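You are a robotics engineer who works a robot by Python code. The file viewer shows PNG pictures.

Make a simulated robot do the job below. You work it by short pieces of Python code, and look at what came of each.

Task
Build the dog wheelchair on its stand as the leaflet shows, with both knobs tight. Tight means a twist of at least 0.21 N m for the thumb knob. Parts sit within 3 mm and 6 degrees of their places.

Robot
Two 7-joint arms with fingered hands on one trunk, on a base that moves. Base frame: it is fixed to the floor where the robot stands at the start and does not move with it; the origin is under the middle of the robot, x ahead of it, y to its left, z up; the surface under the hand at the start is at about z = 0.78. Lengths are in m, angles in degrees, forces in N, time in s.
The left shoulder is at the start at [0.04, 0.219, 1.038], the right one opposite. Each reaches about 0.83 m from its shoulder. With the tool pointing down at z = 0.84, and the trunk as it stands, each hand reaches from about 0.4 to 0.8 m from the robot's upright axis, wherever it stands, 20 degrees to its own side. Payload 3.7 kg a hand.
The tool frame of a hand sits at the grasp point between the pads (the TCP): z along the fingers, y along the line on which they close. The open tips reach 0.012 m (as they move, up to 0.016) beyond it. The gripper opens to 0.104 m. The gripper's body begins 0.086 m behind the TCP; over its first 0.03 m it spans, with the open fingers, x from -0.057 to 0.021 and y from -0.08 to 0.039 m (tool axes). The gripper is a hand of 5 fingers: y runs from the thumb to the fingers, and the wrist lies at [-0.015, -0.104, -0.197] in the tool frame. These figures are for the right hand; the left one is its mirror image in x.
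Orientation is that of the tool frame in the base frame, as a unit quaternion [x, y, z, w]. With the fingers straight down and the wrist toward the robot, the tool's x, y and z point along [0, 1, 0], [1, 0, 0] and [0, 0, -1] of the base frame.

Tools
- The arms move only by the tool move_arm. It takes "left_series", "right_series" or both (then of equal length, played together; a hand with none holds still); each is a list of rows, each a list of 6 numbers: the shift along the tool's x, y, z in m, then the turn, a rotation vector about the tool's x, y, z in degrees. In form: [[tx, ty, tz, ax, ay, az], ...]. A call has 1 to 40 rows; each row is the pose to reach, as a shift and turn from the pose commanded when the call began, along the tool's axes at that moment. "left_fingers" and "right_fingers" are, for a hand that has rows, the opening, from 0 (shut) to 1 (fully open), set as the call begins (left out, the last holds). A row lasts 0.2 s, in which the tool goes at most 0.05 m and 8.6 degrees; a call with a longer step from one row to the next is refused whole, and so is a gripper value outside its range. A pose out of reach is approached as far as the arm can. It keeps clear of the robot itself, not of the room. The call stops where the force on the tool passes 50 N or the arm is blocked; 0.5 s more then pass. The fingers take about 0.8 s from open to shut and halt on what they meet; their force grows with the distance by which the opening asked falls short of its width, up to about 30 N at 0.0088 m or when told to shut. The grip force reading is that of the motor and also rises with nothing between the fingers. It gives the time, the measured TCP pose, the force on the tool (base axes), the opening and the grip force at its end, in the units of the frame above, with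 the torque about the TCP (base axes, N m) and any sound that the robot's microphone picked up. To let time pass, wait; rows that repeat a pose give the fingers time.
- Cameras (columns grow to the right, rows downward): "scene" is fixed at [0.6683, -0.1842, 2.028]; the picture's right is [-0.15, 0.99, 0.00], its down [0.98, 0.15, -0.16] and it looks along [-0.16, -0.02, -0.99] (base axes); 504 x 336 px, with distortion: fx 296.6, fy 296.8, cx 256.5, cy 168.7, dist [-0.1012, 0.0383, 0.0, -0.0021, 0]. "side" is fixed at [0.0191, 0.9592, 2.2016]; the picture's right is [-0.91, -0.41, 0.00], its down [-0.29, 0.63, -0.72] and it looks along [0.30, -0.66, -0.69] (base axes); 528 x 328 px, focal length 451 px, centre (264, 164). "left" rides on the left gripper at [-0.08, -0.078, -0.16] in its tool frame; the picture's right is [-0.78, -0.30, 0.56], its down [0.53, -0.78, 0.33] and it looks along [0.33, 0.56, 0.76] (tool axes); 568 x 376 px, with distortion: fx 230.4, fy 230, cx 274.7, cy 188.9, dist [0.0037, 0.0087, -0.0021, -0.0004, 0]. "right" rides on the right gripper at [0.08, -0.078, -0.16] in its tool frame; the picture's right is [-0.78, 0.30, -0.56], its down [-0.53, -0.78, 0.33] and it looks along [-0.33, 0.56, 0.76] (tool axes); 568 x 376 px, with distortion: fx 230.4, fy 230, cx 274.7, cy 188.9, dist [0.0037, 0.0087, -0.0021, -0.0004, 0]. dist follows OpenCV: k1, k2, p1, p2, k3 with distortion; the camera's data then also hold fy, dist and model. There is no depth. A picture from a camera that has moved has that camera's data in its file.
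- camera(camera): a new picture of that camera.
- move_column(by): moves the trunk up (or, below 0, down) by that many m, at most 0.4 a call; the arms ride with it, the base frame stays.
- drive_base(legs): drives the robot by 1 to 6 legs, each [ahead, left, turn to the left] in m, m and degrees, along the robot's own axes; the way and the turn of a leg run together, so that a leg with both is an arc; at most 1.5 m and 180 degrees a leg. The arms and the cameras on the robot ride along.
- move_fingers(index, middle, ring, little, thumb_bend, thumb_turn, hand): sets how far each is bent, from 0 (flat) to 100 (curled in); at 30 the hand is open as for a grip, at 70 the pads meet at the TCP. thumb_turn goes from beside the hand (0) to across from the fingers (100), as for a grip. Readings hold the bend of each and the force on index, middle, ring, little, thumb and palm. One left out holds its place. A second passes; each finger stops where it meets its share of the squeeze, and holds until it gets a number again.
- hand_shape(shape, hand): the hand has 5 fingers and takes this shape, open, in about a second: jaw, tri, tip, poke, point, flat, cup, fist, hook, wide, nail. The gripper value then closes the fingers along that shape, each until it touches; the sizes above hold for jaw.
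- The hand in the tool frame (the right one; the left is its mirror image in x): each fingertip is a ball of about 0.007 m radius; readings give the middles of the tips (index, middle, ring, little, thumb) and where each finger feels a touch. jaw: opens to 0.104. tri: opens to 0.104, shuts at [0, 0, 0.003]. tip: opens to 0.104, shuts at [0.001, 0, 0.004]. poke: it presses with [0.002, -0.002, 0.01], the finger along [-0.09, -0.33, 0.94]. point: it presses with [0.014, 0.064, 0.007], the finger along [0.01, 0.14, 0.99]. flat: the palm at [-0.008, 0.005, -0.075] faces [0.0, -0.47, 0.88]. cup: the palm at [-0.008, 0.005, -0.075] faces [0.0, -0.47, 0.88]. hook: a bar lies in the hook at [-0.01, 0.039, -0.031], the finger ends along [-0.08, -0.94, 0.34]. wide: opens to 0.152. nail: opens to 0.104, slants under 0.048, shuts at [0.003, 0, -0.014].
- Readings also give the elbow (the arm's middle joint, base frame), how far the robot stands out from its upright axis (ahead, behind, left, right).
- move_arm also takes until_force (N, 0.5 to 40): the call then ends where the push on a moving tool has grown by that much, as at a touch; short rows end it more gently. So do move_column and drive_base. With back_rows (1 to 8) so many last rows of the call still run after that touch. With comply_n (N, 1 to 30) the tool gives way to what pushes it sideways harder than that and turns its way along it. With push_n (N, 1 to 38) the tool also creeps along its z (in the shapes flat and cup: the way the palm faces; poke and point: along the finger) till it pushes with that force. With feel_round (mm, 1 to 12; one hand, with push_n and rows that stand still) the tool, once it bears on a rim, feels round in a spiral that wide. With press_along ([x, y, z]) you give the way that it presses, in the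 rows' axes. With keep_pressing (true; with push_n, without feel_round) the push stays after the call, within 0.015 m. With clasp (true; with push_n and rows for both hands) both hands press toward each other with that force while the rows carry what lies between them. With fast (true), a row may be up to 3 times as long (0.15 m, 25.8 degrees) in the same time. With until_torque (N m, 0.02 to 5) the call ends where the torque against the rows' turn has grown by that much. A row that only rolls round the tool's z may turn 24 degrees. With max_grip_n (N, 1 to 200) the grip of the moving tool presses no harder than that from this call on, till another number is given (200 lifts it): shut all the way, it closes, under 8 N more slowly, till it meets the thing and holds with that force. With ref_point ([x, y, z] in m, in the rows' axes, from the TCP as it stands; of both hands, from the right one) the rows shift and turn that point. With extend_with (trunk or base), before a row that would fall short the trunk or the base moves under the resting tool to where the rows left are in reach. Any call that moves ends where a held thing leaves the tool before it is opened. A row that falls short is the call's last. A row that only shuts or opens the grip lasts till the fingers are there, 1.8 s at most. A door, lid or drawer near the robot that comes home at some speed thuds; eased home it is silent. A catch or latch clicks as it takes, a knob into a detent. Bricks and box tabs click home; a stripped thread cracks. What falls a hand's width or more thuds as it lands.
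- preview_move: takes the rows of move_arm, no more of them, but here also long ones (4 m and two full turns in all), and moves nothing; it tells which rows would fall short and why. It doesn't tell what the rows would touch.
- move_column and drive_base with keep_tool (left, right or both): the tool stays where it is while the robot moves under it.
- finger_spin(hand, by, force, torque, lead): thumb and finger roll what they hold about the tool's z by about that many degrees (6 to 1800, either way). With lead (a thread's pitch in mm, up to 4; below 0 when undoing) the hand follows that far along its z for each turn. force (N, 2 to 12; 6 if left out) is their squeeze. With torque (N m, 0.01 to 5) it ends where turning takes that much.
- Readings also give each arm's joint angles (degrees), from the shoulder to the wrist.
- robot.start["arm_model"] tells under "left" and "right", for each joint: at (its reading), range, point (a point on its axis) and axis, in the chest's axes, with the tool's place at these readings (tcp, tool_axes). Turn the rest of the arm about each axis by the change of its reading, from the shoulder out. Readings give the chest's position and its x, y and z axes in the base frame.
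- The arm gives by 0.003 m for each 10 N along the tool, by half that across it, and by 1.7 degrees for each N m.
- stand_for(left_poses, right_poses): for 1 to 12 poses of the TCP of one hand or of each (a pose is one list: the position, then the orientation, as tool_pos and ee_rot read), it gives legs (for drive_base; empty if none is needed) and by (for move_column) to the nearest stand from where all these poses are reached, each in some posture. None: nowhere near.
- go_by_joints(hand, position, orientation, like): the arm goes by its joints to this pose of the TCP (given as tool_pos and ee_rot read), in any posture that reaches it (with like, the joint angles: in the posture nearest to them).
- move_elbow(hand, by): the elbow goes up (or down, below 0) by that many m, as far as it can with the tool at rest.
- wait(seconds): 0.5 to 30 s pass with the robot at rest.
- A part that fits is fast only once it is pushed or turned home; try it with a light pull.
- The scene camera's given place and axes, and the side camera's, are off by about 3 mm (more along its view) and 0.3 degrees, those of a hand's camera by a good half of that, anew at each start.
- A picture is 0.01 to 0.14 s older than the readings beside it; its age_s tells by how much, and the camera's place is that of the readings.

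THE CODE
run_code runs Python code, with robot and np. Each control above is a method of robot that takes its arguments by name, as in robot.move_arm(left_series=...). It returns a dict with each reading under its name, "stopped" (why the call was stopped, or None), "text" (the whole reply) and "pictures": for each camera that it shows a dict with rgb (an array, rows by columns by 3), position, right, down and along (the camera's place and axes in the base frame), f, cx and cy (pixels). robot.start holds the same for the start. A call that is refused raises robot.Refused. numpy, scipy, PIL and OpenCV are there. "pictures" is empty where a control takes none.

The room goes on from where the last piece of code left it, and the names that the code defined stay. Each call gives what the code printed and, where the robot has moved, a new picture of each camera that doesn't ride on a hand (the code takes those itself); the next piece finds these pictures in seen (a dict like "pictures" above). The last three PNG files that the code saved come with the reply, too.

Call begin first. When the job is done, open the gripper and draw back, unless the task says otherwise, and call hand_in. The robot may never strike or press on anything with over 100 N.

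Request:
begin()

```text
The code runs in /workdir/runs/start0.
t: 0.0
left_tool_pos: [0.5831, 0.0873, 1.0985]
left_ee_rot: [0.707, 0.707, 0.0, 0.0]
left_force: [-0.2, 0.7, 0.8]
left_moment: [0.0, -0.03, -0.01]
left_finger_gap: 0.1034
left_grip_force: 0.0
left_shape: jaw
left_bend: [30.0, 30.0, 30.0, 30.0, 30.0, 97.0]
left_finger forces: [0.0, 0.0, 0.0, 0.1, 0.0, 0.1]
left_fingertips: [[-0.0068, 0.0584, 0.0029], [0.0111, 0.0591, 0.0036], [0.0283, 0.0602, -0.0001], [0.0434, 0.057, -0.0186], [0.0004, -0.0589, 0.0017]]
left_joint angles: [102.0, 15.7, -55.9, 70.9, 57.4, -104.9, 43.5]
left_elbow: [0.3401, 0.2908, 1.1136]
right_tool_pos: [0.4495, -0.3558, 1.1236]
right_ee_rot: [0.707, 0.707, 0.0, -0.001]
right_force: [0.6, -0.2, -1.1]
right_moment: [0.01, 0.0, 0.03]
right_finger_gap: 0.1037
right_grip_force: 0.0
right_shape: jaw
right_bend: [30.0, 30.0, 30.0, 30.0, 30.0, 97.0]
right_finger forces: [0.0, 0.0, 0.0, 0.0, 0.1, 0.0]
right_fingertips: [[0.0057, 0.0572, 0.0031], [-0.0108, 0.0596, 0.0034], [-0.0279, 0.0592, 0.0002], [-0.0434, 0.0572, -0.0191], [0.0001, -0.0589, 0.0028]]
right_joint angles: [98.4, 57.0, -40.8, 95.0, -104.4, 115.1, -151.9]
right_elbow: [0.2187, -0.4761, 1.0798]
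trunk travel left (down, up): [-0.275, 0.196]
robot x, y, heading: [0.0022, 0.0011, -0.1]
stands out: [0.659, 0.409, 0.367, 0.556]
chest position: [0.0019, -0.0013, 1.0375]
chest axes: [[1.0, 0.0, -0.0019], [0.0, 1.0, 0.0013], [0.0019, -0.0013, 1.0]]
at 0 s; pictures: scene, side
```

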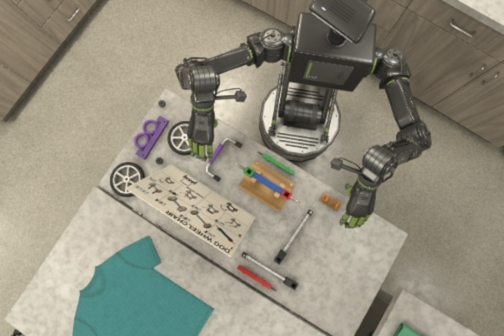

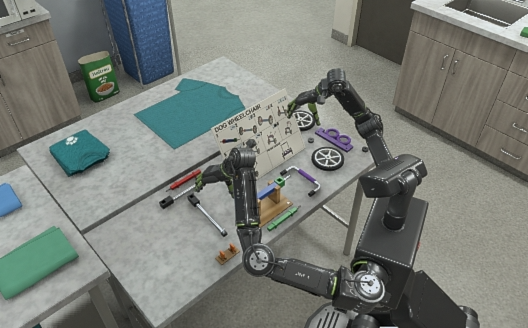

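```python
from PIL import Image
import cv2
print(robot.start.keys())
for k,v in robot.start.items():
    if k not in ('pictures','text'): print(k, v)
def save(p,name,scale=2,crop=None):
    im=p['rgb'] if isinstance(p,dict) else p
    if crop: im=im[crop[1]:crop[3],crop[0]:crop[2]]
    im=cv2.resize(np.ascontiguousarray(im),None,fx=scale,fy=scale,interpolation=cv2.INTER_CUBIC)
    Image.fromarray(im).save(name)
r=robot.camera(camera='left'); pl=r['pictures']['left']
r=robot.camera(camera='right'); pr=r['pictures']['right']
print({k:v for k,v in pl.items() if k!='rgb'})
save(pl,'l.png');save(pr,'r.png')
save(robot.start['pictures']['scene'],'s.png',4,(90,80,380,310))
```

```text
dict_keys(['stopped', 'text', 't', 'left_tool_pos', 'left_ee_rot', 'left_force', 'left_moment', 'left_finger_gap', 'left_grip_force', 'left_shape', 'left_bend', 'left_finger forces', 'left_fingertips', 'left_joint angles', 'left_elbow', 'right_tool_pos', 'right_ee_rot', 'right_force', 'right_moment', 'right_finger_gap', 'right_grip_force', 'right_shape', 'right_bend', 'right_finger forces', 'right_fingertips', 'right_joint angles', 'right_elbow', 'trunk travel left (down, up)', 'robot x, y, heading', 'stands out', 'chest position', 'chest axes', 'pictures', 'arm_model'])
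stopped None
t 0.0
left_tool_pos [0.5831, 0.0873, 1.0985]
left_ee_rot [0.707, 0.707, 0.0, 0.0]
left_force [-0.2, 0.7, 0.8]
left_moment [0.0, -0.03, -0.01]
left_finger_gap 0.1034
left_grip_force 0.0
left_shape jaw
left_bend [30.0, 30.0, 30.0, 30.0, 30.0, 97.0]
left_finger forces [0.0, 0.0, 0.0, 0.1, 0.0, 0.1]
left_fingertips [[-0.0068, 0.0584, 0.0029], [0.0111, 0.0591, 0.0036], [0.0283, 0.0602, -0.0001], [0.0434, 0.057, -0.0186], [0.0004, -0.0589, 0.0017]]
left_joint angles [102.0, 15.7, -55.9, 70.9, 57.4, -104.9, 43.5]
left_elbow [0.3401, 0.2908, 1.1136]
right_tool_pos [0.4495, -0.3558, 1.1236]
right_ee_rot [0.707, 0.707, 0.0, -0.001]
right_force [0.6, -0.2, -1.1]
right_moment [0.01, 0.0, 0.03]
right_finger_gap 0.1037
right_grip_force 0.0
right_shape jaw
right_bend [30.0, 30.0, 30.0, 30.0, 30.0, 97.0]
right_finger forces [0.0, 0.0, 0.0, 0.0, 0.1, 0.0]
right_fingertips [[0.0057, 0.0572, 0.0031], [-0.0108, 0.0596, 0.0034], [-0.0279, 0.0592, 0.0002], [-0.0434, 0.0572, -0.0191], [0.0001, -0.0589, 0.0028]]
right_joint angles [98.4, 57.0, -40.8, 95.0, -104.4, 115.1, -151.9]
right_elbow [0.2187, -0.4761, 1.0798]
trunk travel left (down, up) [-0.275, 0.196]
robot x, y, heading [0.0022, 0.0011, -0.1]
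stands out [0.659, 0.409, 0.367, 0.556]
chest position [0.0019, -0.0013, 1.0375]
chest axes [[1.0, 0.0, -0.0019], [0.0, 1.0, 0.0013], [0.0019, -0.0013, 1.0]]
arm_model {'left': {'at': [102.02, 15.71, -55.86, 70.93, 57.4, -104.95, 43.45], 'range': [[-66.0, 170.0], [-23.0, 147.0], [-147.0, 147.0], [2.0, 144.0], [-164.0, 164.0], [-115.0, 115.0], [-172.0, 172.0]], 'point': [[0.038, 0.152, 0.0005], [0.038, 0.2205, 0.0004], [0.1276, 0.2463, 0.0196], [0.3385, 0.2906, 0.0764], [0.3935, 0.2387, 0.1353], [0.4737, 0.1066, 0.2608], [0.5069, 0.1065, 0.2169]], 'axis': [[0.0, -1.0, 0.0013], [-0.2101, 0.0013, 0.9777], [-0.9411, -0.271, -0.2019], [0.3225, -0.5413, -0.7765], [-0.4031, 0.6637, -0.63], [-0.5478, -0.7265, -0.4148], [-0.6043, 0.0007, 0.7968]], 'slides': [False, False, False, False, False, False, False], 'tcp': [0.5788, 0.0914, 0.0639], 'tool_axes': [[-0.0002, 1.0, -0.0011], [1.0, 0.0002, 0.0031], [0.0031, -0.0011, -1.0]]}, 'right': {'at': [98.43, 57.02, -40.76, 94.98, -104.44, 115.07, -151.91], 'range': [[-66.0, 170.0], [-23.0, 147.0], [-147.0, 147.0], [2.0, 144.0], [-164.0, 164.0], [-115.0, 115.0], [-172.0, 172.0]], 'point': [[0.038, -0.1492, 0.0009], [0.038, -0.2178, 0.001], [0.0892, -0.2976, 0.0087], [0.2173, -0.4767, 0.0435], [0.2645, -0.4527, 0.1234], [0.3403, -0.3675, 0.2866], [0.3735, -0.3676, 0.2428]], 'axis': [[0.0, -1.0, 0.0013], [0.1485, -0.0013, -0.9889], [0.5383, -0.8388, 0.0819], [-0.7253, -0.4116, 0.5518], [0.3808, 0.428, 0.8197], [-0.3745, 0.8819, -0.2865], [0.6044, -0.0022, -0.7967]], 'slides': [False, False, False, False, False, False, False], 'tcp': [0.4454, -0.353, 0.0897], 'tool_axes': [[0.0007, 1.0, -0.0022], [1.0, -0.0007, 0.0032], [0.0032, -0.0022, -1.0]]}}
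{'position': array([0.5058, 0.0081, 1.2587]), 'right': array([-0.2968, -0.7754, -0.5574]), 'down': array([-0.7774,  0.5352, -0.3305]), 'along': array([ 0.5546,  0.3351, -0.7616]), 'f': 230.4, 'cx': 274.7, 'cy': 188.9, 'fy': 230.0, 'dist': array([ 0.0037,  0.0087, -0.0021, -0.0004,  0.    ]), 'model': 'radial', 'age_s': 0.037}
at 0 s; pictures: l.png, r.png, s.png
```

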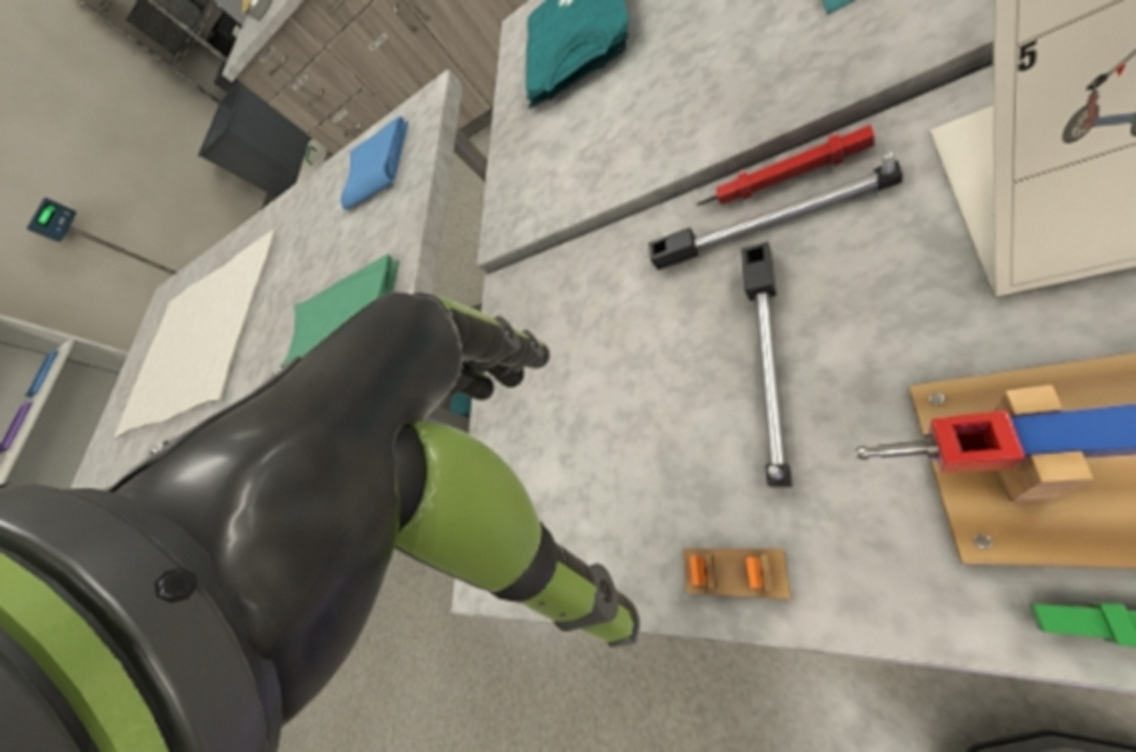

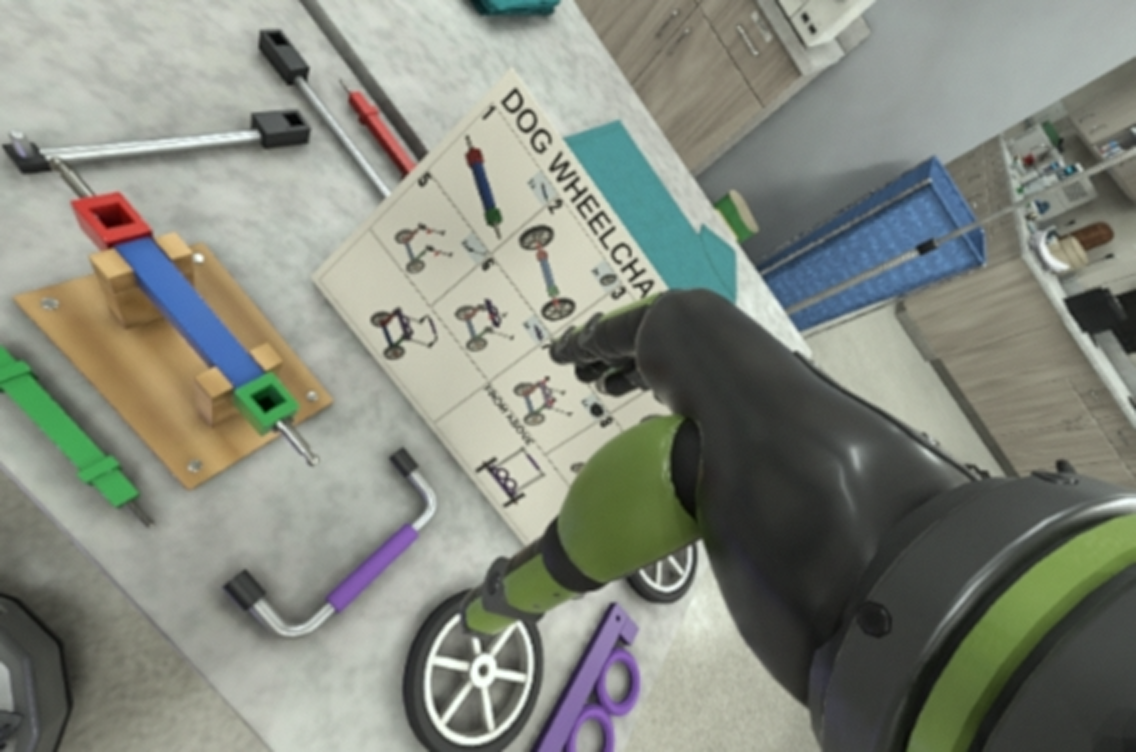

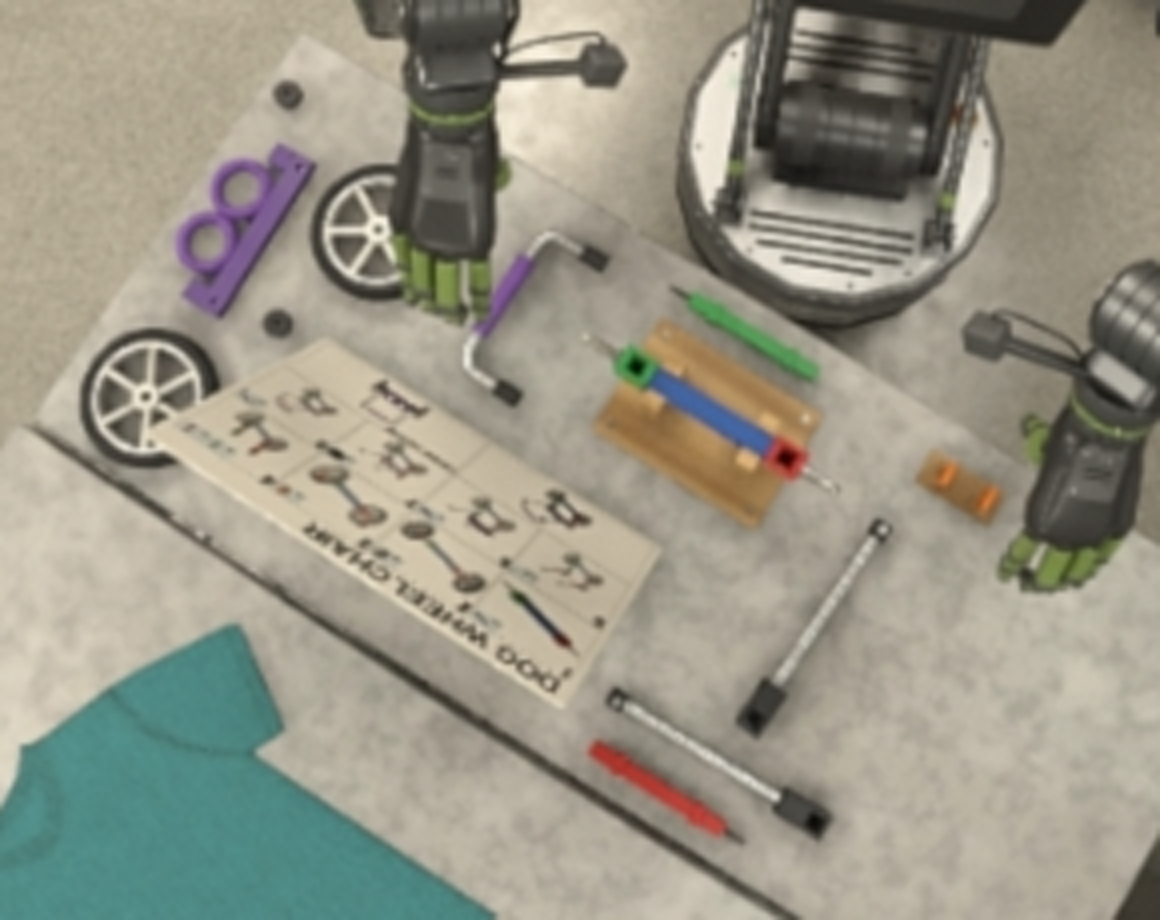

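```python
lib = r'''
import numpy as np, cv2, time
from PIL import Image
from scipy.spatial.transform import Rotation as Rot
from scipy.optimize import least_squares
np.set_printoptions(precision=4,suppress=True,linewidth=160)
def U(v):
    v=np.array(v,float); return v/np.linalg.norm(v)
def Kd(p):
    K=np.array([[p['f'],0,p['cx']],[0,p.get('fy',p['f']),p['cy']],[0,0,1.]])
    d=np.array(p.get('dist',np.zeros(5)),float)
    return K,d
def Rc(p):
    R=np.array([p['right'],p['down'],p['along']],float).T
    u,s,vt=np.linalg.svd(R); return u@vt
def ray(p,uv):
    K,d=Kd(p)
    x=cv2.undistortPointsIter(np.array([[uv]],float),K,d,None,None,(3,50,1e-9))[0,0]
    return np.array(p['position'],float),U(Rc(p)@np.array([x[0],x[1],1]))
def onz(p,uv,z):
    o,d=ray(p,uv); return o+d*(z-o[2])/d[2]
def onplane(p,uv,P0,n):
    o,d=ray(p,uv); return o+d*np.dot(np.array(P0)-o,n)/np.dot(d,n)
def proj(p,X):
    K,d=Kd(p); X=np.atleast_2d(np.array(X,float))
    c=(X-np.array(p['position']))@Rc(p)
    return cv2.projectPoints(c,np.zeros(3),np.zeros(3),K,d)[0][:,0,:]
def tri(obs):
    A=np.zeros((3,3));b=np.zeros(3);rs=[ray(p,uv) for p,uv in obs]
    for o,d in rs:
        M=np.eye(3)-np.outer(d,d);A+=M;b+=M@o
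    X=np.linalg.solve(A,b)
    return X,np.array([np.linalg.norm(np.cross(X-o,d)) for o,d in rs])
def save(p,name,scale=2,crop=None):
    im=p['rgb'] if isinstance(p,dict) else p
    if crop: im=im[crop[1]:crop[3],crop[0]:crop[2]]
    im=cv2.resize(np.ascontiguousarray(im),None,fx=scale,fy=scale,interpolation=cv2.INTER_CUBIC)
    Image.fromarray(im).save(name)
'''
open('lib.py','w').write(lib); exec(lib)
S=robot.start['pictures']['scene']; SD=robot.start['pictures']['side']
def s4(x,y): return (90+(x+.5)/4-.5, 80+(y+.5)/4-.5)
def h2(x,y): return ((x+.5)/2-.5,(y+.5)/2-.5)
print('red socket',tri([(S,s4(787,458)),(pl,h2(975,435)),(pr,h2(112,213))]))
print('green socket',tri([(S,s4(636,365)),(pr,h2(268,400))]))
print('leaflet BL',tri([(S,s4(661,549)),(pl,h2(998,295)),(pr,h2(312,277))]))
print('leaflet TL',tri([(S,s4(564,706)),(pr,h2(512,68))]))
print('board corner',tri([(S,s4(755,527)),(pl,h2(910,386))]))
print('board corner',tri([(S,s4(822,412)),(pl,h2(962,562)),(pr,h2(14,298))]))
for n,uv in dict(tabc=(302,38),tab2=(1160,547),wheel1=(378,230),wheel2=(147,396),knob1=(289,95),knob2=(278,323),leafBR=(325,340),clips=(960,487),green=(750,335),red=(665,790),rail1a=(880,528),rail1b=(755,720),rail2a=(617,700),rail2b=(817,822)).items():
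    print(n,onz(S,s4(*uv),0.78))
```

```text
red socket (array([ 0.5596, -0.0803,  0.8878]), array([0.0042, 0.0017, 0.0028]))
green socket (array([ 0.4926, -0.2382,  0.888 ]), array([0.0039, 0.0039]))
leaflet BL (array([ 0.6633, -0.1862,  0.7859]), array([0.0055, 0.0025, 0.0044]))
leaflet TL (array([ 0.8013, -0.2438,  1.0459]), array([0.0043, 0.0043]))
board corner (array([ 0.6287, -0.0966,  0.7776]), array([0.0016, 0.0016]))
board corner (array([ 0.4995, -0.0417,  0.7923]), array([0.0042, 0.0029, 0.0015]))
tabc [ 0.164 -0.68   0.78 ]
tab2 [0.5865 0.3322 0.78  ]
wheel1 [ 0.3725 -0.5491  0.78  ]
wheel2 [ 0.5906 -0.7634  0.78  ]
knob1 [ 0.2333 -0.68    0.78  ]
knob2 [ 0.4905 -0.6372  0.78  ]
leafBR [ 0.501  -0.5825  0.78  ]
clips [0.5545 0.111  0.78  ]
green [ 0.4268 -0.1318  0.78  ]
red [ 0.9054 -0.1502  0.78  ]
rail1a [0.6094 0.0321 0.78  ]
rail1b [ 0.8225 -0.0697  0.78  ]
rail2a [ 0.8237 -0.2126  0.78  ]
rail2b [0.9144 0.0077 0.78  ]
at 0 s; pictures: none, as the robot has not moved
```

```python
lib2 = r'''
ST={}
def upd(r):
    for k,v in r.items():
        if k not in('pictures',): ST[k]=v
    return r
def pose(h):
    return np.array(ST[h+'_tool_pos'],float), Rot.from_quat(ST[h+'_ee_rot']).as_matrix()
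def brief(r,h=None,extra=False):
    hs=[h] if h else ['left','right']
    for h in hs:
        print(h,'t',r.get('t'),'pos',r[h+'_tool_pos'],'F',r[h+'_force'],'M',r[h+'_moment'],'gap',r[h+'_finger_gap'],'grip',r[h+'_grip_force'],'ff',r.get(h+'_finger forces'),'stop:',r['stopped'])
        if extra: print('   q',r[h+'_ee_rot'],'joints',r[h+'_joint angles'],'elbow',r[h+'_elbow'])
    known=set(robot.start.keys())
    for k,v in r.items():
        if k not in known: print('   *',k,':',v)
def rows_to(h,wps,step=0.04,astep=7.5,start=None):
    p0,R0=pose(h) if start is None else start
    rows=[];pp,Rp=p0,R0
    for w in wps:
        p=np.array(w[0],float) if w[0] is not None else pp
        R=w[1] if len(w)>1 and w[1] is not None else Rp
        rv=Rot.from_matrix(Rp.T@R).as_rotvec()
        n=int(max(1,np.ceil(np.linalg.norm(p-pp)/step-1e-6),np.ceil(np.degrees(np.linalg.norm(rv))/astep-1e-6)))
        for i in range(1,n+1):
            s=i/n; pi=pp+(p-pp)*s; Ri=Rp@Rot.from_rotvec(rv*s).as_matrix()
            rows.append([float(x) for x in list(R0.T@(pi-p0))+list(np.degrees(Rot.from_matrix(R0.T@Ri).as_rotvec()))])
        pp,Rp=p,R
    return rows
def prev(h,wps):
    rows=rows_to(h,wps,step=0.06,astep=12)
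    if len(rows)>40: rows=rows_to(h,wps,step=0.2,astep=30)
    r=robot.preview_move(**{h+'_series':rows}); print(r['text']); return r
def go(h,p=None,R=None,f=None,step=0.04,astep=7.5,wps=None,hold=0,quiet=False,**kw):
    if wps is None: wps=[(p,R)]
    rows=rows_to(h,wps,step,astep)
    rows+= [rows[-1]]*hold
    assert len(rows)<=40,len(rows)
    a={h+'_series':rows}
    if f is not None: a[h+'_fingers']=f
    r=upd(robot.move_arm(**a,**kw))
    if not quiet: brief(r,h)
    pt=[w[0] for w in wps if w[0] is not None]
    if pt and not quiet:
        e=pose(h)[0]-np.array(pt[-1])
        if np.linalg.norm(e)>0.002: print('   off target by',e)
    Rt=[w[1] for w in wps if len(w)>1 and w[1] is not None]
    if Rt and not quiet:
        e=np.degrees(Rot.from_matrix(pose(h)[1]@Rt[-1].T).as_rotvec())
        if np.linalg.norm(e)>1: print('   off rot by',e)
    return r
def rel(h,d,**kw):
    return go(h,pose(h)[0]+np.array(d,float),None,**kw)
def cam(n):
    r=robot.camera(camera=n); 
    if 'left_tool_pos' in r: upd(r)
    p=r['pictures'][n]
    if n in('left','right'): p['tool']=pose(n)
    return p
def Q(R): return [float(x) for x in Rot.from_matrix(R).as_quat()]
def Rax(ax,deg): return Rot.from_rotvec(U(ax)*np.radians(deg)).as_matrix()
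def Rzy(z,y):
    z=U(z);y=np.array(y,float);y=U(y-z*(y@z));return np.array([np.cross(y,z),y,z]).T
def Rdown(yaw): return Rax([0,0,1],yaw)@Rzy([0,0,-1],[1,0,0])
CAMT={}
for h,p in (('left',pl),('right',pr)):
    tp=np.array(robot.start[h+'_tool_pos']);tR=Rot.from_quat(robot.start[h+'_ee_rot']).as_matrix()
    CAMT[h]=(tR.T@(p['position']-tp),tR.T@Rc(p))
def campose_to_tool(h,c,Rcam):
    R=Rcam@CAMT[h][1].T
    return np.array(c)-R@CAMT[h][0],R
def fakecam(h,p,R):
    c=np.array(p)+R@CAMT[h][0];Rk=R@CAMT[h][1]
    d=dict(pl);d.update(position=c,right=Rk[:,0],down=Rk[:,1],along=Rk[:,2]);return d
def warp(p,P0,ex,ey,w,h,res=0.0005):
    """rectified picture of plane P0+a*ex+b*ey (a to the right, b down)"""
    W,H=int(round(w/res)),int(round(h/res))
    a,b=np.meshgrid(np.arange(W)*res,np.arange(H)*res)
    X=np.array(P0)+a[...,None]*np.array(ex)+b[...,None]*np.array(ey)
    uv=proj(p,X.reshape(-1,3)).reshape(H,W,2).astype(np.float32)
    return cv2.remap(p['rgb'],uv[...,0],uv[...,1],cv2.INTER_CUBIC)
'''
open('lib2.py','w').write(lib2); exec(lib2); upd(robot.start)
print(CAMT)
th=np.radians(-22.6); eu=np.array([np.cos(th),np.sin(th),0]); ev=np.array([-np.sin(th),np.cos(th),0]); ez=np.array([0,0,1.])
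BL=np.array([0.6633,-0.1862,0.7859]);TL=np.array([0.8013,-0.2438,1.0459])
dn=U(BL-TL); ln=np.cross(dn,-ev); ln=ln if ln[2]>0 else -ln
print(dn,ln)
Image.fromarray(warp(pr,TL+ev*0.01-dn*0.01,-ev,dn,0.46,0.32,0.0004)).save('a.png')
Image.fromarray(warp(SD,TL+ev*0.01-dn*0.01,-ev,dn,0.46,0.32,0.0004)).save('b.png')
```

```text
{'left': (array([-0.0792, -0.0773, -0.1602]), array([[-0.7754,  0.5352,  0.3352],
       [-0.2968, -0.7774,  0.5546],
       [ 0.5574,  0.3305,  0.7616]])), 'right': (array([ 0.0809, -0.0778, -0.1606]), array([[-0.7758, -0.5348, -0.3349],
       [ 0.2957, -0.777 ,  0.5557],
       [-0.5574,  0.3321,  0.7609]]))}
[-0.4601  0.192  -0.8669] [-0.8003  0.3331  0.4986]
at 0 s; pictures: a.png, b.png
```

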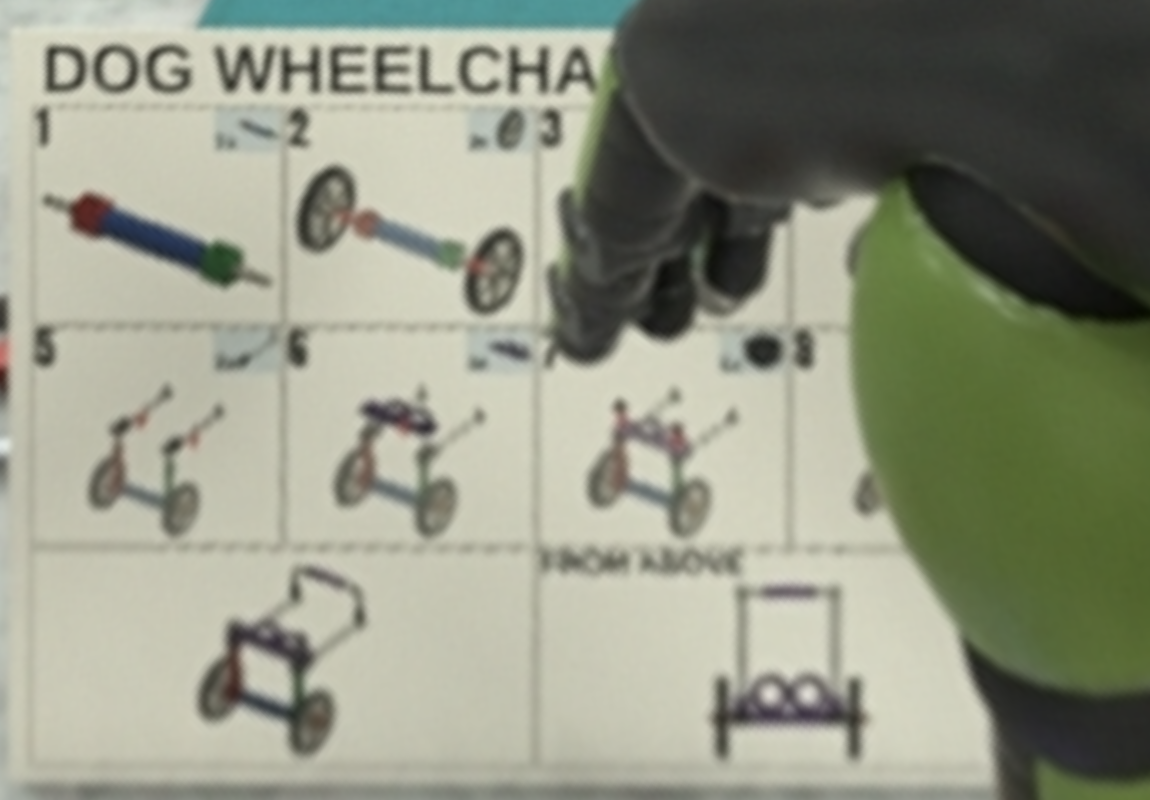

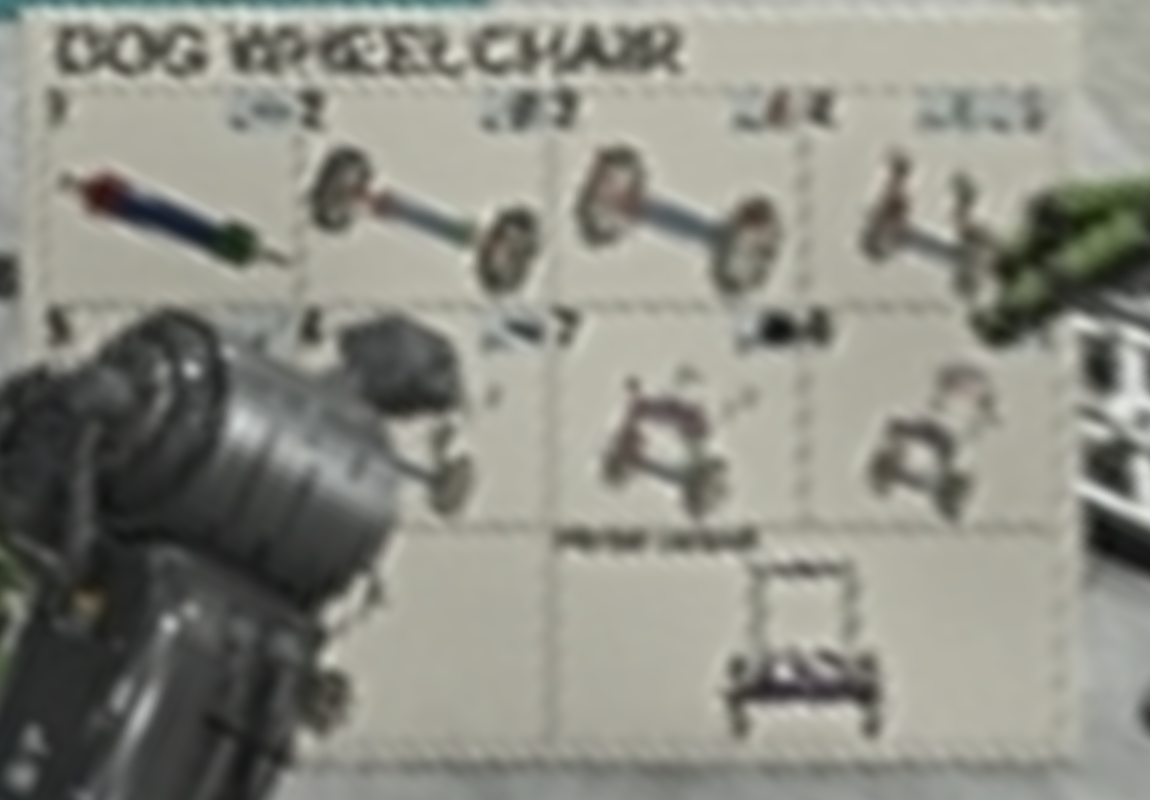

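```python
r=upd(robot.drive_base(legs=[[0,0,-22.5]])); brief(r,extra=True); print(r['robot x, y, heading'])
print(r['text'])
def T(u,v,z): return eu*u+ev*v+ez*z
def toT(p): p=np.array(p); return np.stack([p@eu,p@ev,p@ez],-1)
YAW=-22.6
print(toT(BL),toT(TL),toT([0.5596,-0.0803,0.8878]),toT([0.4926,-0.2382,0.888]))
```

```text
left t 1.4 pos [0.5716, -0.144, 1.0988] F [-0.3, 0.3, -1.1] M [0.01, 0.0, 0.0] gap 0.1034 grip 0.1 ff [0.1, 0.0, 0.0, 0.0, 0.0, 0.0] stop: None
   q [0.832, 0.554, 0.002, -0.002] joints [102.1, 15.6, -55.9, 70.7, 57.4, -105.0, 43.3] elbow [0.4271, 0.1349, 1.1107]
right t 1.4 pos [0.2759, -0.503, 1.1251] F [0.9, -0.2, 0.1] M [0.0, 0.0, 0.01] gap 0.1037 grip 0.1 ff [0.0, 0.0, 0.0, 0.0, 0.0, 0.1] stop: None
   q [0.832, 0.555, 0.002, -0.001] joints [98.5, 57.0, -40.7, 95.0, -104.4, 115.1, -151.8] elbow [0.0158, -0.5275, 1.0793]
[-0.0051, -0.0009, -22.8]
t: 1.4
left_tool_pos: [0.5716, -0.144, 1.0988]
left_ee_rot: [0.832, 0.554, 0.002, -0.002]
left_force: [-0.3, 0.3, -1.1]
left_moment: [0.01, 0.0, 0.0]
left_finger_gap: 0.1034
left_grip_force: 0.1
left_shape: jaw
left_bend: [30.0, 30.0, 30.0, 30.0, 30.0, 97.0]
left_finger forces: [0.1, 0.0, 0.0, 0.0, 0.0, 0.0]
left_fingertips: [[-0.0068, 0.0584, 0.0029], [0.0111, 0.0591, 0.0036], [0.0283, 0.0602, -0.0001], [0.0434, 0.057, -0.0186], [0.0004, -0.0589, 0.0017]]
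left_joint angles: [102.1, 15.6, -55.9, 70.7, 57.4, -105.0, 43.3]
left_elbow: [0.4271, 0.1349, 1.1107]
right_tool_pos: [0.2759, -0.503, 1.1251]
right_ee_rot: [0.832, 0.555, 0.002, -0.001]
right_force: [0.9, -0.2, 0.1]
right_moment: [0.0, 0.0, 0.01]
right_finger_gap: 0.1037
right_grip_force: 0.1
right_shape: jaw
right_bend: [30.0, 30.0, 30.0, 30.0, 30.0, 97.0]
right_finger forces: [0.0, 0.0, 0.0, 0.0, 0.0, 0.1]
right_fingertips: [[0.0057, 0.0572, 0.0031], [-0.0108, 0.0596, 0.0034], [-0.0279, 0.0592, 0.0002], [-0.0434, 0.0572, -0.0191], [0.0001, -0.0589, 0.0028]]
right_joint angles: [98.5, 57.0, -40.7, 95.0, -104.4, 115.1, -151.8]
right_elbow: [0.0158, -0.5275, 1.0793]
trunk travel left (down, up): [-0.275, 0.196]
robot x, y, heading: [-0.0051, -0.0009, -22.8]
stands out: [0.659, 0.409, 0.366, 0.556]
chest position: [0.0014, -0.002, 1.0371]
chest axes: [[0.9225, -0.386, -0.0015], [0.386, 0.9225, 0.0022], [0.0006, -0.0027, 1.0]]
[0.6839 0.083  0.7859] [0.8335 0.0829 1.0459] [0.5475 0.1409 0.8878] [ 0.5463 -0.0306  0.888 ]
at 1 s; pictures: scene, side
```

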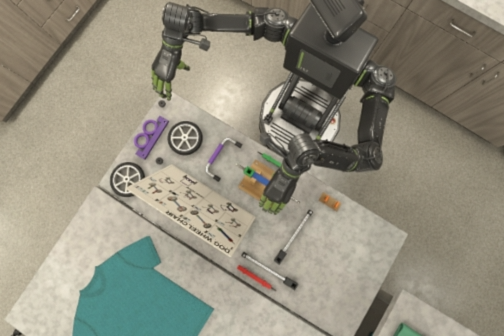

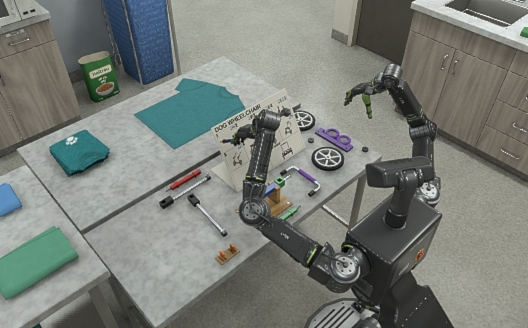

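```python
lib3 = r'''
RT=np.array([eu,ev,ez])
def pose(h):
    return RT@np.array(ST[h+'_tool_pos'],float), RT@Rot.from_quat(ST[h+'_ee_rot']).as_matrix()
def Fo(h): return RT@np.array(ST[h+'_force'],float)
def Mo(h): return RT@np.array(ST[h+'_moment'],float)
def cT(p):
    if p.get('T'): return p
    d=dict(p)
    for k in('position','right','down','along'): d[k]=RT@np.array(p[k],float)
    d['T']=True; return d
def cam(n):
    r=robot.camera(camera=n)
    if 'left_tool_pos' in r: upd(r)
    p=cT(r['pictures'][n])
    if n in('left','right'): p['tool']=pose(n)
    return p
def brief(r,h=None,extra=False):
    hs=[h] if h else ['left','right']
    for h in hs:
        print(h,'t',r.get('t'),'pos',RT@r[h+'_tool_pos'],'F',np.round(RT@r[h+'_force'],1),'M',np.round(RT@r[h+'_moment'],2),'gap',r[h+'_finger_gap'],'grip',r[h+'_grip_force'],'ff',r.get(h+'_finger forces'),'stop:',r['stopped'])
        if extra: print('   R',np.round((RT@Rot.from_quat(r[h+'_ee_rot']).as_matrix()).T,3).tolist(),'joints',r[h+'_joint angles'],'elbow',RT@r[h+'_elbow'])
    known=set(robot.start.keys())
    for k,v in r.items():
        if k not in known: print('   *',k,':',v)
def gbj(h,p,R,like=None):
    a=dict(hand=h,position=[float(x) for x in RT.T@np.array(p)],orientation=Q(RT.T@R))
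    if like is not None: a['like']=[float(x) for x in like]
    r=upd(robot.go_by_joints(**a)); brief(r,h,True); return r
def P7(p,R): return [float(x) for x in RT.T@np.array(p)]+Q(RT.T@R)
AM=robot.start['arm_model']
def chest():
    return RT@np.array(ST['chest position']), RT@np.array(ST['chest axes']).T
def fk(h,q,ch=None,pts=False):
    m=AM[h];R=np.eye(3);t=np.zeros(3);P=[]
    for i in range(7):
        a=np.array(m['axis'][i]);p=np.array(m['point'][i])
        P.append(R@p+t)
        Ri=Rot.from_rotvec(U(a)*np.radians(q[i]-m['at'][i])).as_matrix()
        t=t+R@(p-Ri@p);R=R@Ri
    cp,cR=chest() if ch is None else ch
    pos=cp+cR@(R@np.array(m['tcp'])+t);Ro=cR@R@np.array(m['tool_axes']).T
    if pts: return pos,Ro,np.array([cp+cR@x for x in P])
    return pos,Ro
def ik(h,p,R,q0=None,ch=None,w=0.002):
    rg=np.array(AM[h]['range']);q0=np.array(ST[h+'_joint angles'] if q0 is None else q0,float)
    q0=np.clip(q0,rg[:,0]+2.1,rg[:,1]-2.1)
    def f(q):
        a,b=fk(h,q,ch);return np.r_[(a-p)*100,Rot.from_matrix(b@R.T).as_rotvec()*20,(q-q0)*w*0.1]
    s=least_squares(f,q0,bounds=(rg[:,0]+2,rg[:,1]-2),max_nfev=60)
    return s.x,np.linalg.norm(s.fun[:6])
def ikall(h,p,R,n=12,ch=None):
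    rg=np.array(AM[h]['range']);out=[];rs=np.random.RandomState(0)
    for i in range(n):
        q0=rs.uniform(rg[:,0]*.8,rg[:,1]*.8);q0[0]=rs.uniform(0,100);q0[1]=rs.uniform(10,70);q0[3]=rs.uniform(40,110)
        q,e=ik(h,np.array(p),R,q0,ch)
        if e<0.15: out.append((np.minimum(q-rg[:,0],rg[:,1]-q).min(),q))
    out.sort(key=lambda x:-x[0]);return out
'''
open('lib3.py','w').write(lib3); exec(lib3)
S=cT(S);SD=cT(SD);pl=cT(pl);pr=cT(pr)
print(pose('right'),fk('right',ST['right_joint angles']))
BLt=toT(BL);TLt=toT(TL);dnt=U(BLt-TLt);lnt=RT@ln
def leaf(a,b): return TLt+np.array([0,-1,0])*a+dnt*b
hb=np.array([[x,y,z] for x in(-.058,.024) for y in(-.068,.074) for z in(-.129,.011)])
for yaw in(0,-30,-45,-60):
  for d in (0.2,0.25):
    R=Rdown(yaw); c=leaf(0.3,0.1)+lnt*d
    p=c-R@CAMT['right'][0]
    print(yaw,d,p,'clear',((hb@R.T+p-TLt)@lnt).min().round(3),proj(fakecam('right',p,R),[leaf(.3,.1),leaf(.2,.03),leaf(.42,.03),leaf(.42,.21),leaf(.2,.21)]).round().tolist())
```

```text
(array([ 0.448 , -0.3583,  1.1251]), array([[-0.0002,  1.    ,  0.0006],
       [ 1.    ,  0.0002,  0.0044],
       [ 0.0044,  0.0006, -1.    ]])) (array([ 0.4467, -0.355 ,  1.1261]), array([[ 0.003 ,  1.    ,  0.0031],
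       [ 1.    , -0.003 ,  0.0015],
       [ 0.0015,  0.0032, -1.    ]]))
0 0.2 [ 0.6881 -0.298   0.8984] clear -0.017 [[269.0, 52.0], [187.0, -278.0], [441.0, 83.0], [292.0, 222.0], [79.0, 84.0]]
0 0.25 [ 0.6447 -0.298   0.9233] clear 0.033 [[269.0, 52.0], [214.0, -169.0], [408.0, 77.0], [289.0, 198.0], [116.0, 78.0]]
-30 0.2 [ 0.6372 -0.3261  0.8984] clear 0.025 [[132.0, -47.0], [-9751.0, -14347.0], [346.0, -62.0], [251.0, 155.0], [-124.0, 83.0]]
-30 0.25 [ 0.5938 -0.3261  0.9233] clear 0.075 [[132.0, -47.0], [-1136.0, -1897.0], [310.0, -59.0], [238.0, 132.0], [-66.0, 58.0]]
-45 0.2 [ 0.608  -0.3294  0.8984] clear 0.056 [[-3.0, -121.0], [5013193648019.0, 4852485730502.0], [272.0, -165.0], [219.0, 126.0], [-332.0, 111.0]]
-45 0.25 [ 0.5647 -0.3294  0.9233] clear 0.106 [[-3.0, -121.0], [-239996.0, -237525.0], [230.0, -156.0], [200.0, 105.0], [-248.0, 64.0]]
-60 0.2 [ 0.5791 -0.325   0.8984] clear 0.091 [[-358.0, -308.0], [16350.0, 10352.0], [134.0, -369.0], [178.0, 102.0], [-796.0, 205.0]]
-60 0.25 [ 0.5357 -0.325   0.9233] clear 0.141 [[-358.0, -308.0], [1052148.0, 690671.0], [74.0, -349.0], [151.0, 81.0], [-663.0, 102.0]]
at 1 s; pictures: none, as the robot has not moved
```

```python
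handpoly=np.array([(270,178),(280,160),(335,142),(372,145),(420,195),(500,238),(568,235),(568,376),(400,376),(345,275),(235,322),(228,300),(280,245),(300,205)],np.float32)
def viewsearch(h,pts,clearf,n=6000,seed=0,dist=(0.15,0.35),ang=(50,40,30)):
    rs=np.random.RandomState(seed);best=[];ctr=np.mean(pts,0)
    poly=handpoly.copy()
    if h=='left': poly[:,0]=2*274.7-poly[:,0]
    for i in range(n):
        yaw,pit,rol=rs.uniform(-1,1,3)*ang
        R=Rax([0,0,1],yaw)@Rax([0,-1,0],pit)@Rax([1,0,0],rol)@Rdown(0)
        Rk=R@CAMT[h][1]
        dd=U([rs.uniform(-.7,.7),rs.uniform(-.5,.5),1]);c=ctr-Rk@dd*rs.uniform(*dist)
        p=c-R@CAMT[h][0]
        if not clearf(p,R): continue
        if (((np.array(pts)-c)@Rk)[:,2]<0.05).any(): continue
        uv=proj(fakecam(h,p,R),pts)
        if (uv<8).any() or (uv[:,0]>560).any() or (uv[:,1]>368).any(): continue
        if max(cv2.pointPolygonTest(poly,(float(a),float(b)),True) for a,b in uv)>-5: continue
        e=[np.linalg.norm(uv[j]-uv[(j+1)%4])/np.linalg.norm(pts[j]-pts[(j+1)%4]) for j in range(4)]
        best.append((min(e),(yaw,pit,rol),p,R))
    best.sort(key=lambda x:-x[0]);return best
def clearf(p,R):
    X=hb@R.T+p
    return ((X-TLt)@lnt).min()>0.03 and X[:,2].min()>0.90
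pts=[leaf(.21,.03),leaf(.42,.03),leaf(.42,.21),leaf(.21,.21),leaf(.32,.21),leaf(.42,.12)]
b=viewsearch('right',pts,clearf,n=20000)
for x in b[:6]: print(round(x[0]),np.round(x[1]),x[2],ik('right',x[2],x[3]))
```

```text
830 [ 37.  10. -28.] [ 0.7264 -0.3136  1.0596] (array([ 132.4148,   32.153 , -141.4751,   70.8958,  -89.9793,   25.1879, -170.    ]), np.float64(4.633942949586765))
820 [ 2. 28. 13.] [ 0.7315 -0.3397  1.0631] (array([ 101.9925,   45.087 ,  -82.3653,   55.4743,  -89.9782,   41.8199, -170.    ]), np.float64(0.6113271931963435))
805 [ 32.  19. -20.] [ 0.7058 -0.3535  1.0543] (array([ 131.1652,   43.6188, -134.8283,   74.1089,  -89.9779,   24.5347, -170.    ]), np.float64(3.879089143744688))
791 [24. 35. -7.] [ 0.7142 -0.3397  1.0451] (array([ 117.0372,   52.1271, -115.5136,   73.4455,  -89.9779,   17.4741, -170.    ]), np.float64(2.1531131597649202))
790 [-13.  31.  20.] [ 0.6687 -0.3481  0.9661] (array([  61.4186,   55.7458,  -42.0905,   88.6793, -132.8889,   45.3999, -137.3569]), np.float64(4.495260099276733e-05))
779 [ 42.  22. -27.] [ 0.7203 -0.3976  1.0598] (array([ 133.2166,   45.2558, -145.    ,   74.0089,  -97.325 ,    7.7875, -170.    ]), np.float64(5.8846294956373635))
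at 1 s; pictures: none, as the robot has not moved
```

```python
_,_,pv,Rv=b[4]
wps=[(pv+np.array([-0.08,0,0.08]),Rv),(pv,Rv)]
prev('right',wps)
go('right',wps=wps); 
p1=cam('right'); save(p1,'r.png')
Image.fromarray(warp(p1,leaf(0.2,0.02),[0,-1,0],dnt,0.23,0.2,0.0002)).save('a.png')
```

```text
every row is in reach
right fingertips at the last pose, as now bent (base frame): [[0.528, -0.6, 0.996], [0.523, -0.616, 0.991], [0.514, -0.63, 0.989], [0.495, -0.642, 0.999], [0.444, -0.547, 0.934]]
right t 4.2 pos [ 0.671  -0.3426  0.9705] F [ 0.1 -0.1  0.2] M [-0.    0.05  0.01] gap 0.1038 grip 0.1 ff [0.0, 0.1, 0.1, 0.0, 0.0, 0.0] stop: None
   * right joints allow a turn about the tool's z of : [140.0, -20.0]
   off target by [0.0023 0.0055 0.0044]
at 4 s; pictures: scene, side, r.png, a.png
```

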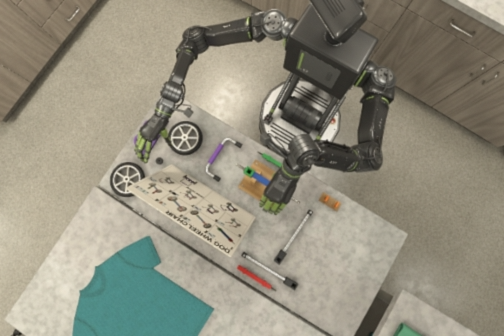

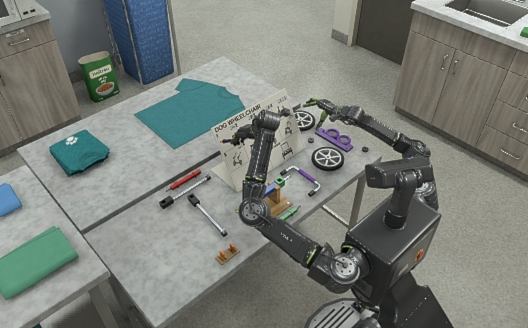

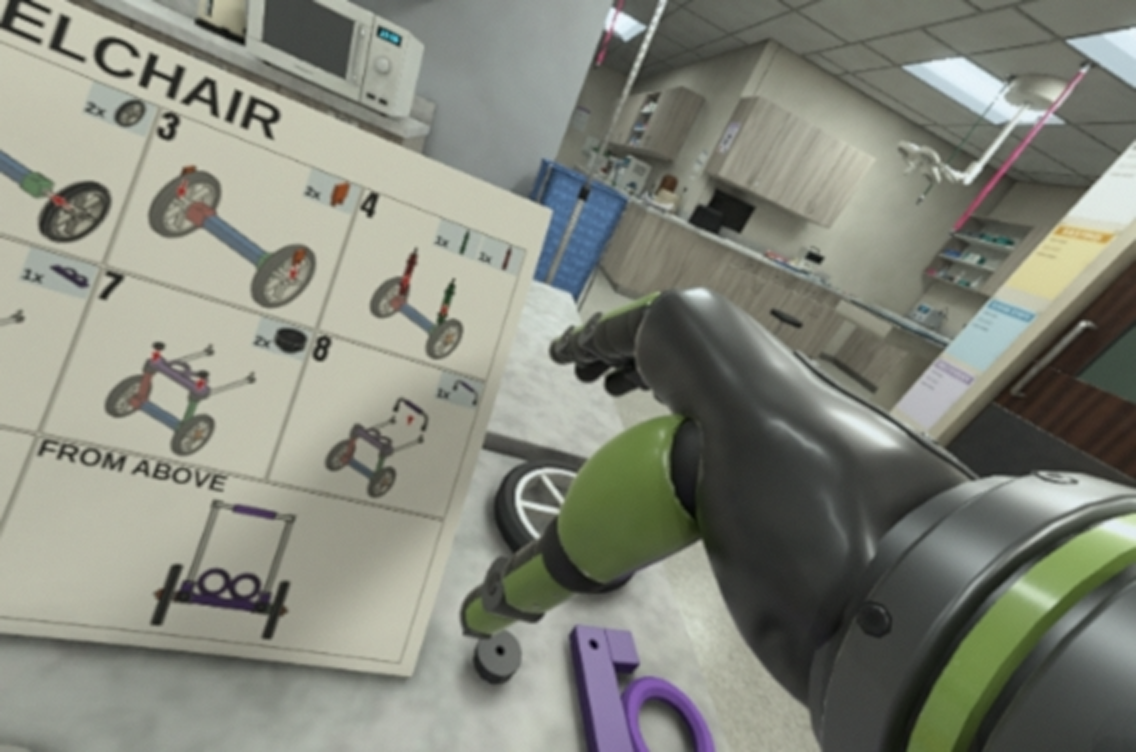

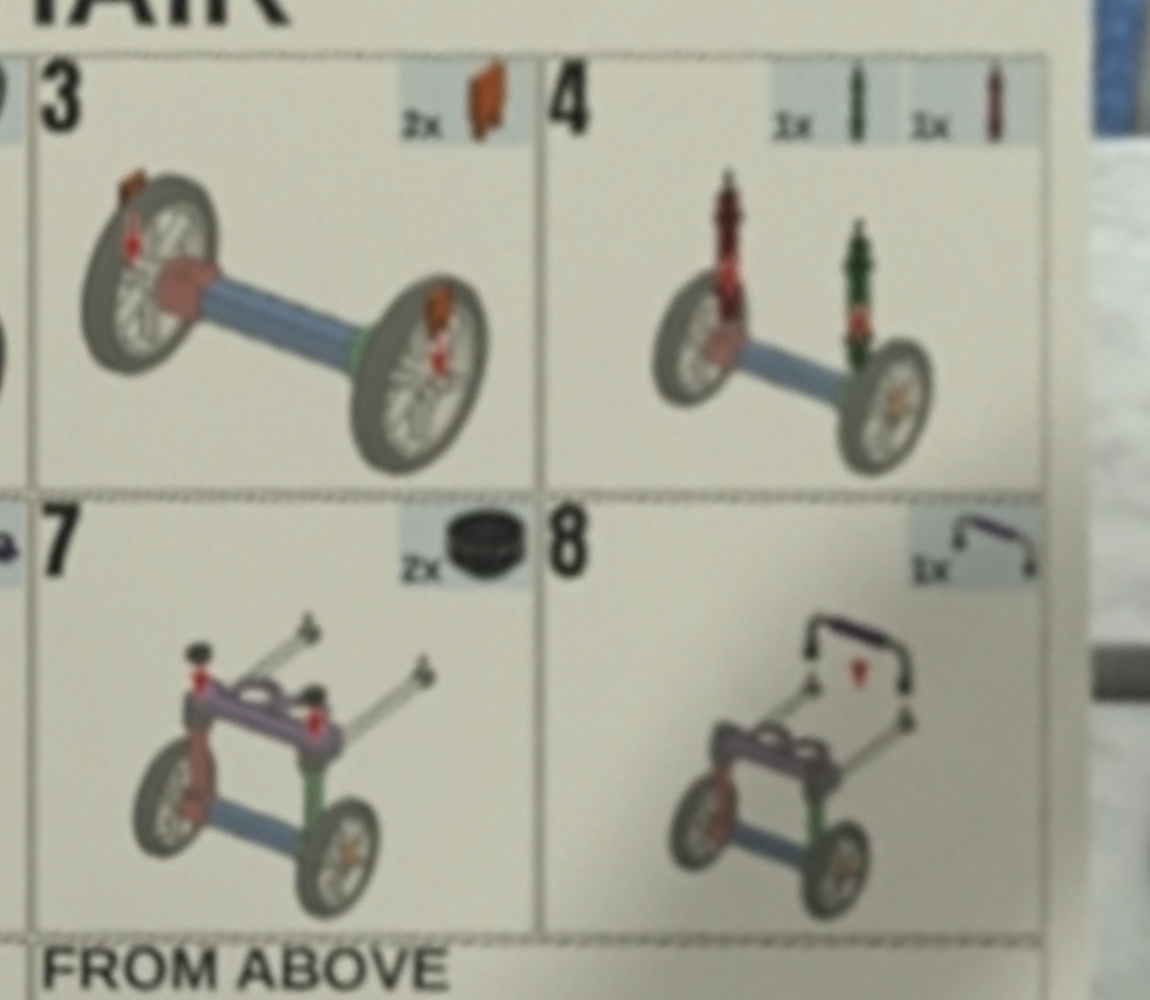

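```python
brief(upd(robot.wait(seconds=0.5)),'right')
go('left',[0.52,0.36,1.10],Rdown(0))
brief(upd(robot.wait(seconds=0.5)),'left',True)
go('right',pv+np.array([-0.005,0.19,0.005]),Rv,hold=2)
p2=cam('right'); save(p2,'r.png')
Image.fromarray(warp(p2,leaf(0.0,0.02),[0,-1,0],dnt,0.23,0.29,0.0002)).save('a.png')
Image.fromarray(warp(p1,leaf(0.2,0.2),[0,-1,0],dnt,0.23,0.11,0.0002)).save('b.png')
```

```text
right t 4.7 pos [ 0.6713 -0.3429  0.9707] F [ 0.1 -0.3  0.3] M [-0.02  0.02 -0.02] gap 0.1038 grip 0.1 ff [0.0, 0.0, 0.0, 0.0, 0.0, 0.1] stop: None
   * left_mean force : [-0.32, -0.06, -0.18]
   * right_mean force : [0.26, 0.06, 0.24]
left t 7.1 pos [0.5171 0.3614 1.1028] F [-0.7 -1.   0.1] M [0.02 0.01 0.01] gap 0.1035 grip 0.0 ff [0.1, 0.0, 0.1, 0.1, 0.0, 0.0] stop: None
   * left joints allow a turn about the tool's z of : [80.0, -110.0]
   off target by [-0.0029  0.0014  0.0028]
left t 7.6 pos [0.5173 0.3613 1.1027] F [ 0.6 -0.5  0.6] M [ 0.01  0.03 -0.02] gap 0.1035 grip 0.0 ff [0.1, 0.1, 0.0, 0.0, 0.1, 0.0] stop: None
   R [[0.003, 1.0, 0.003], [1.0, -0.003, -0.001], [-0.001, 0.003, -1.0]] joints [102.4, 54.6, -53.9, 83.3, 73.8, -103.4, 22.3] elbow [0.2335 0.4702 1.0885]
   * left_mean force : [-0.26, -0.34, -0.27]
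   * right_mean force : [-0.04, -0.18, -0.13]
right t 9.8 pos [ 0.6615 -0.1615  0.9641] F [-0.2 -0.2  0.2] M [0.01 0.01 0.  ] gap 0.1038 grip 0.2 ff [0.0, 0.1, 0.0, 0.0, 0.0, 0.0] stop: None
   * left_mean force : [0.13, -0.2, 0.0]
   * right_mean force : [-0.22, 0.16, -0.05]
   * right joints allow a turn about the tool's z of : [160.0, -40.0]
   off target by [-0.0022 -0.0034 -0.007 ]
at 10 s; pictures: scene, side, r.png, a.png, b.png
```

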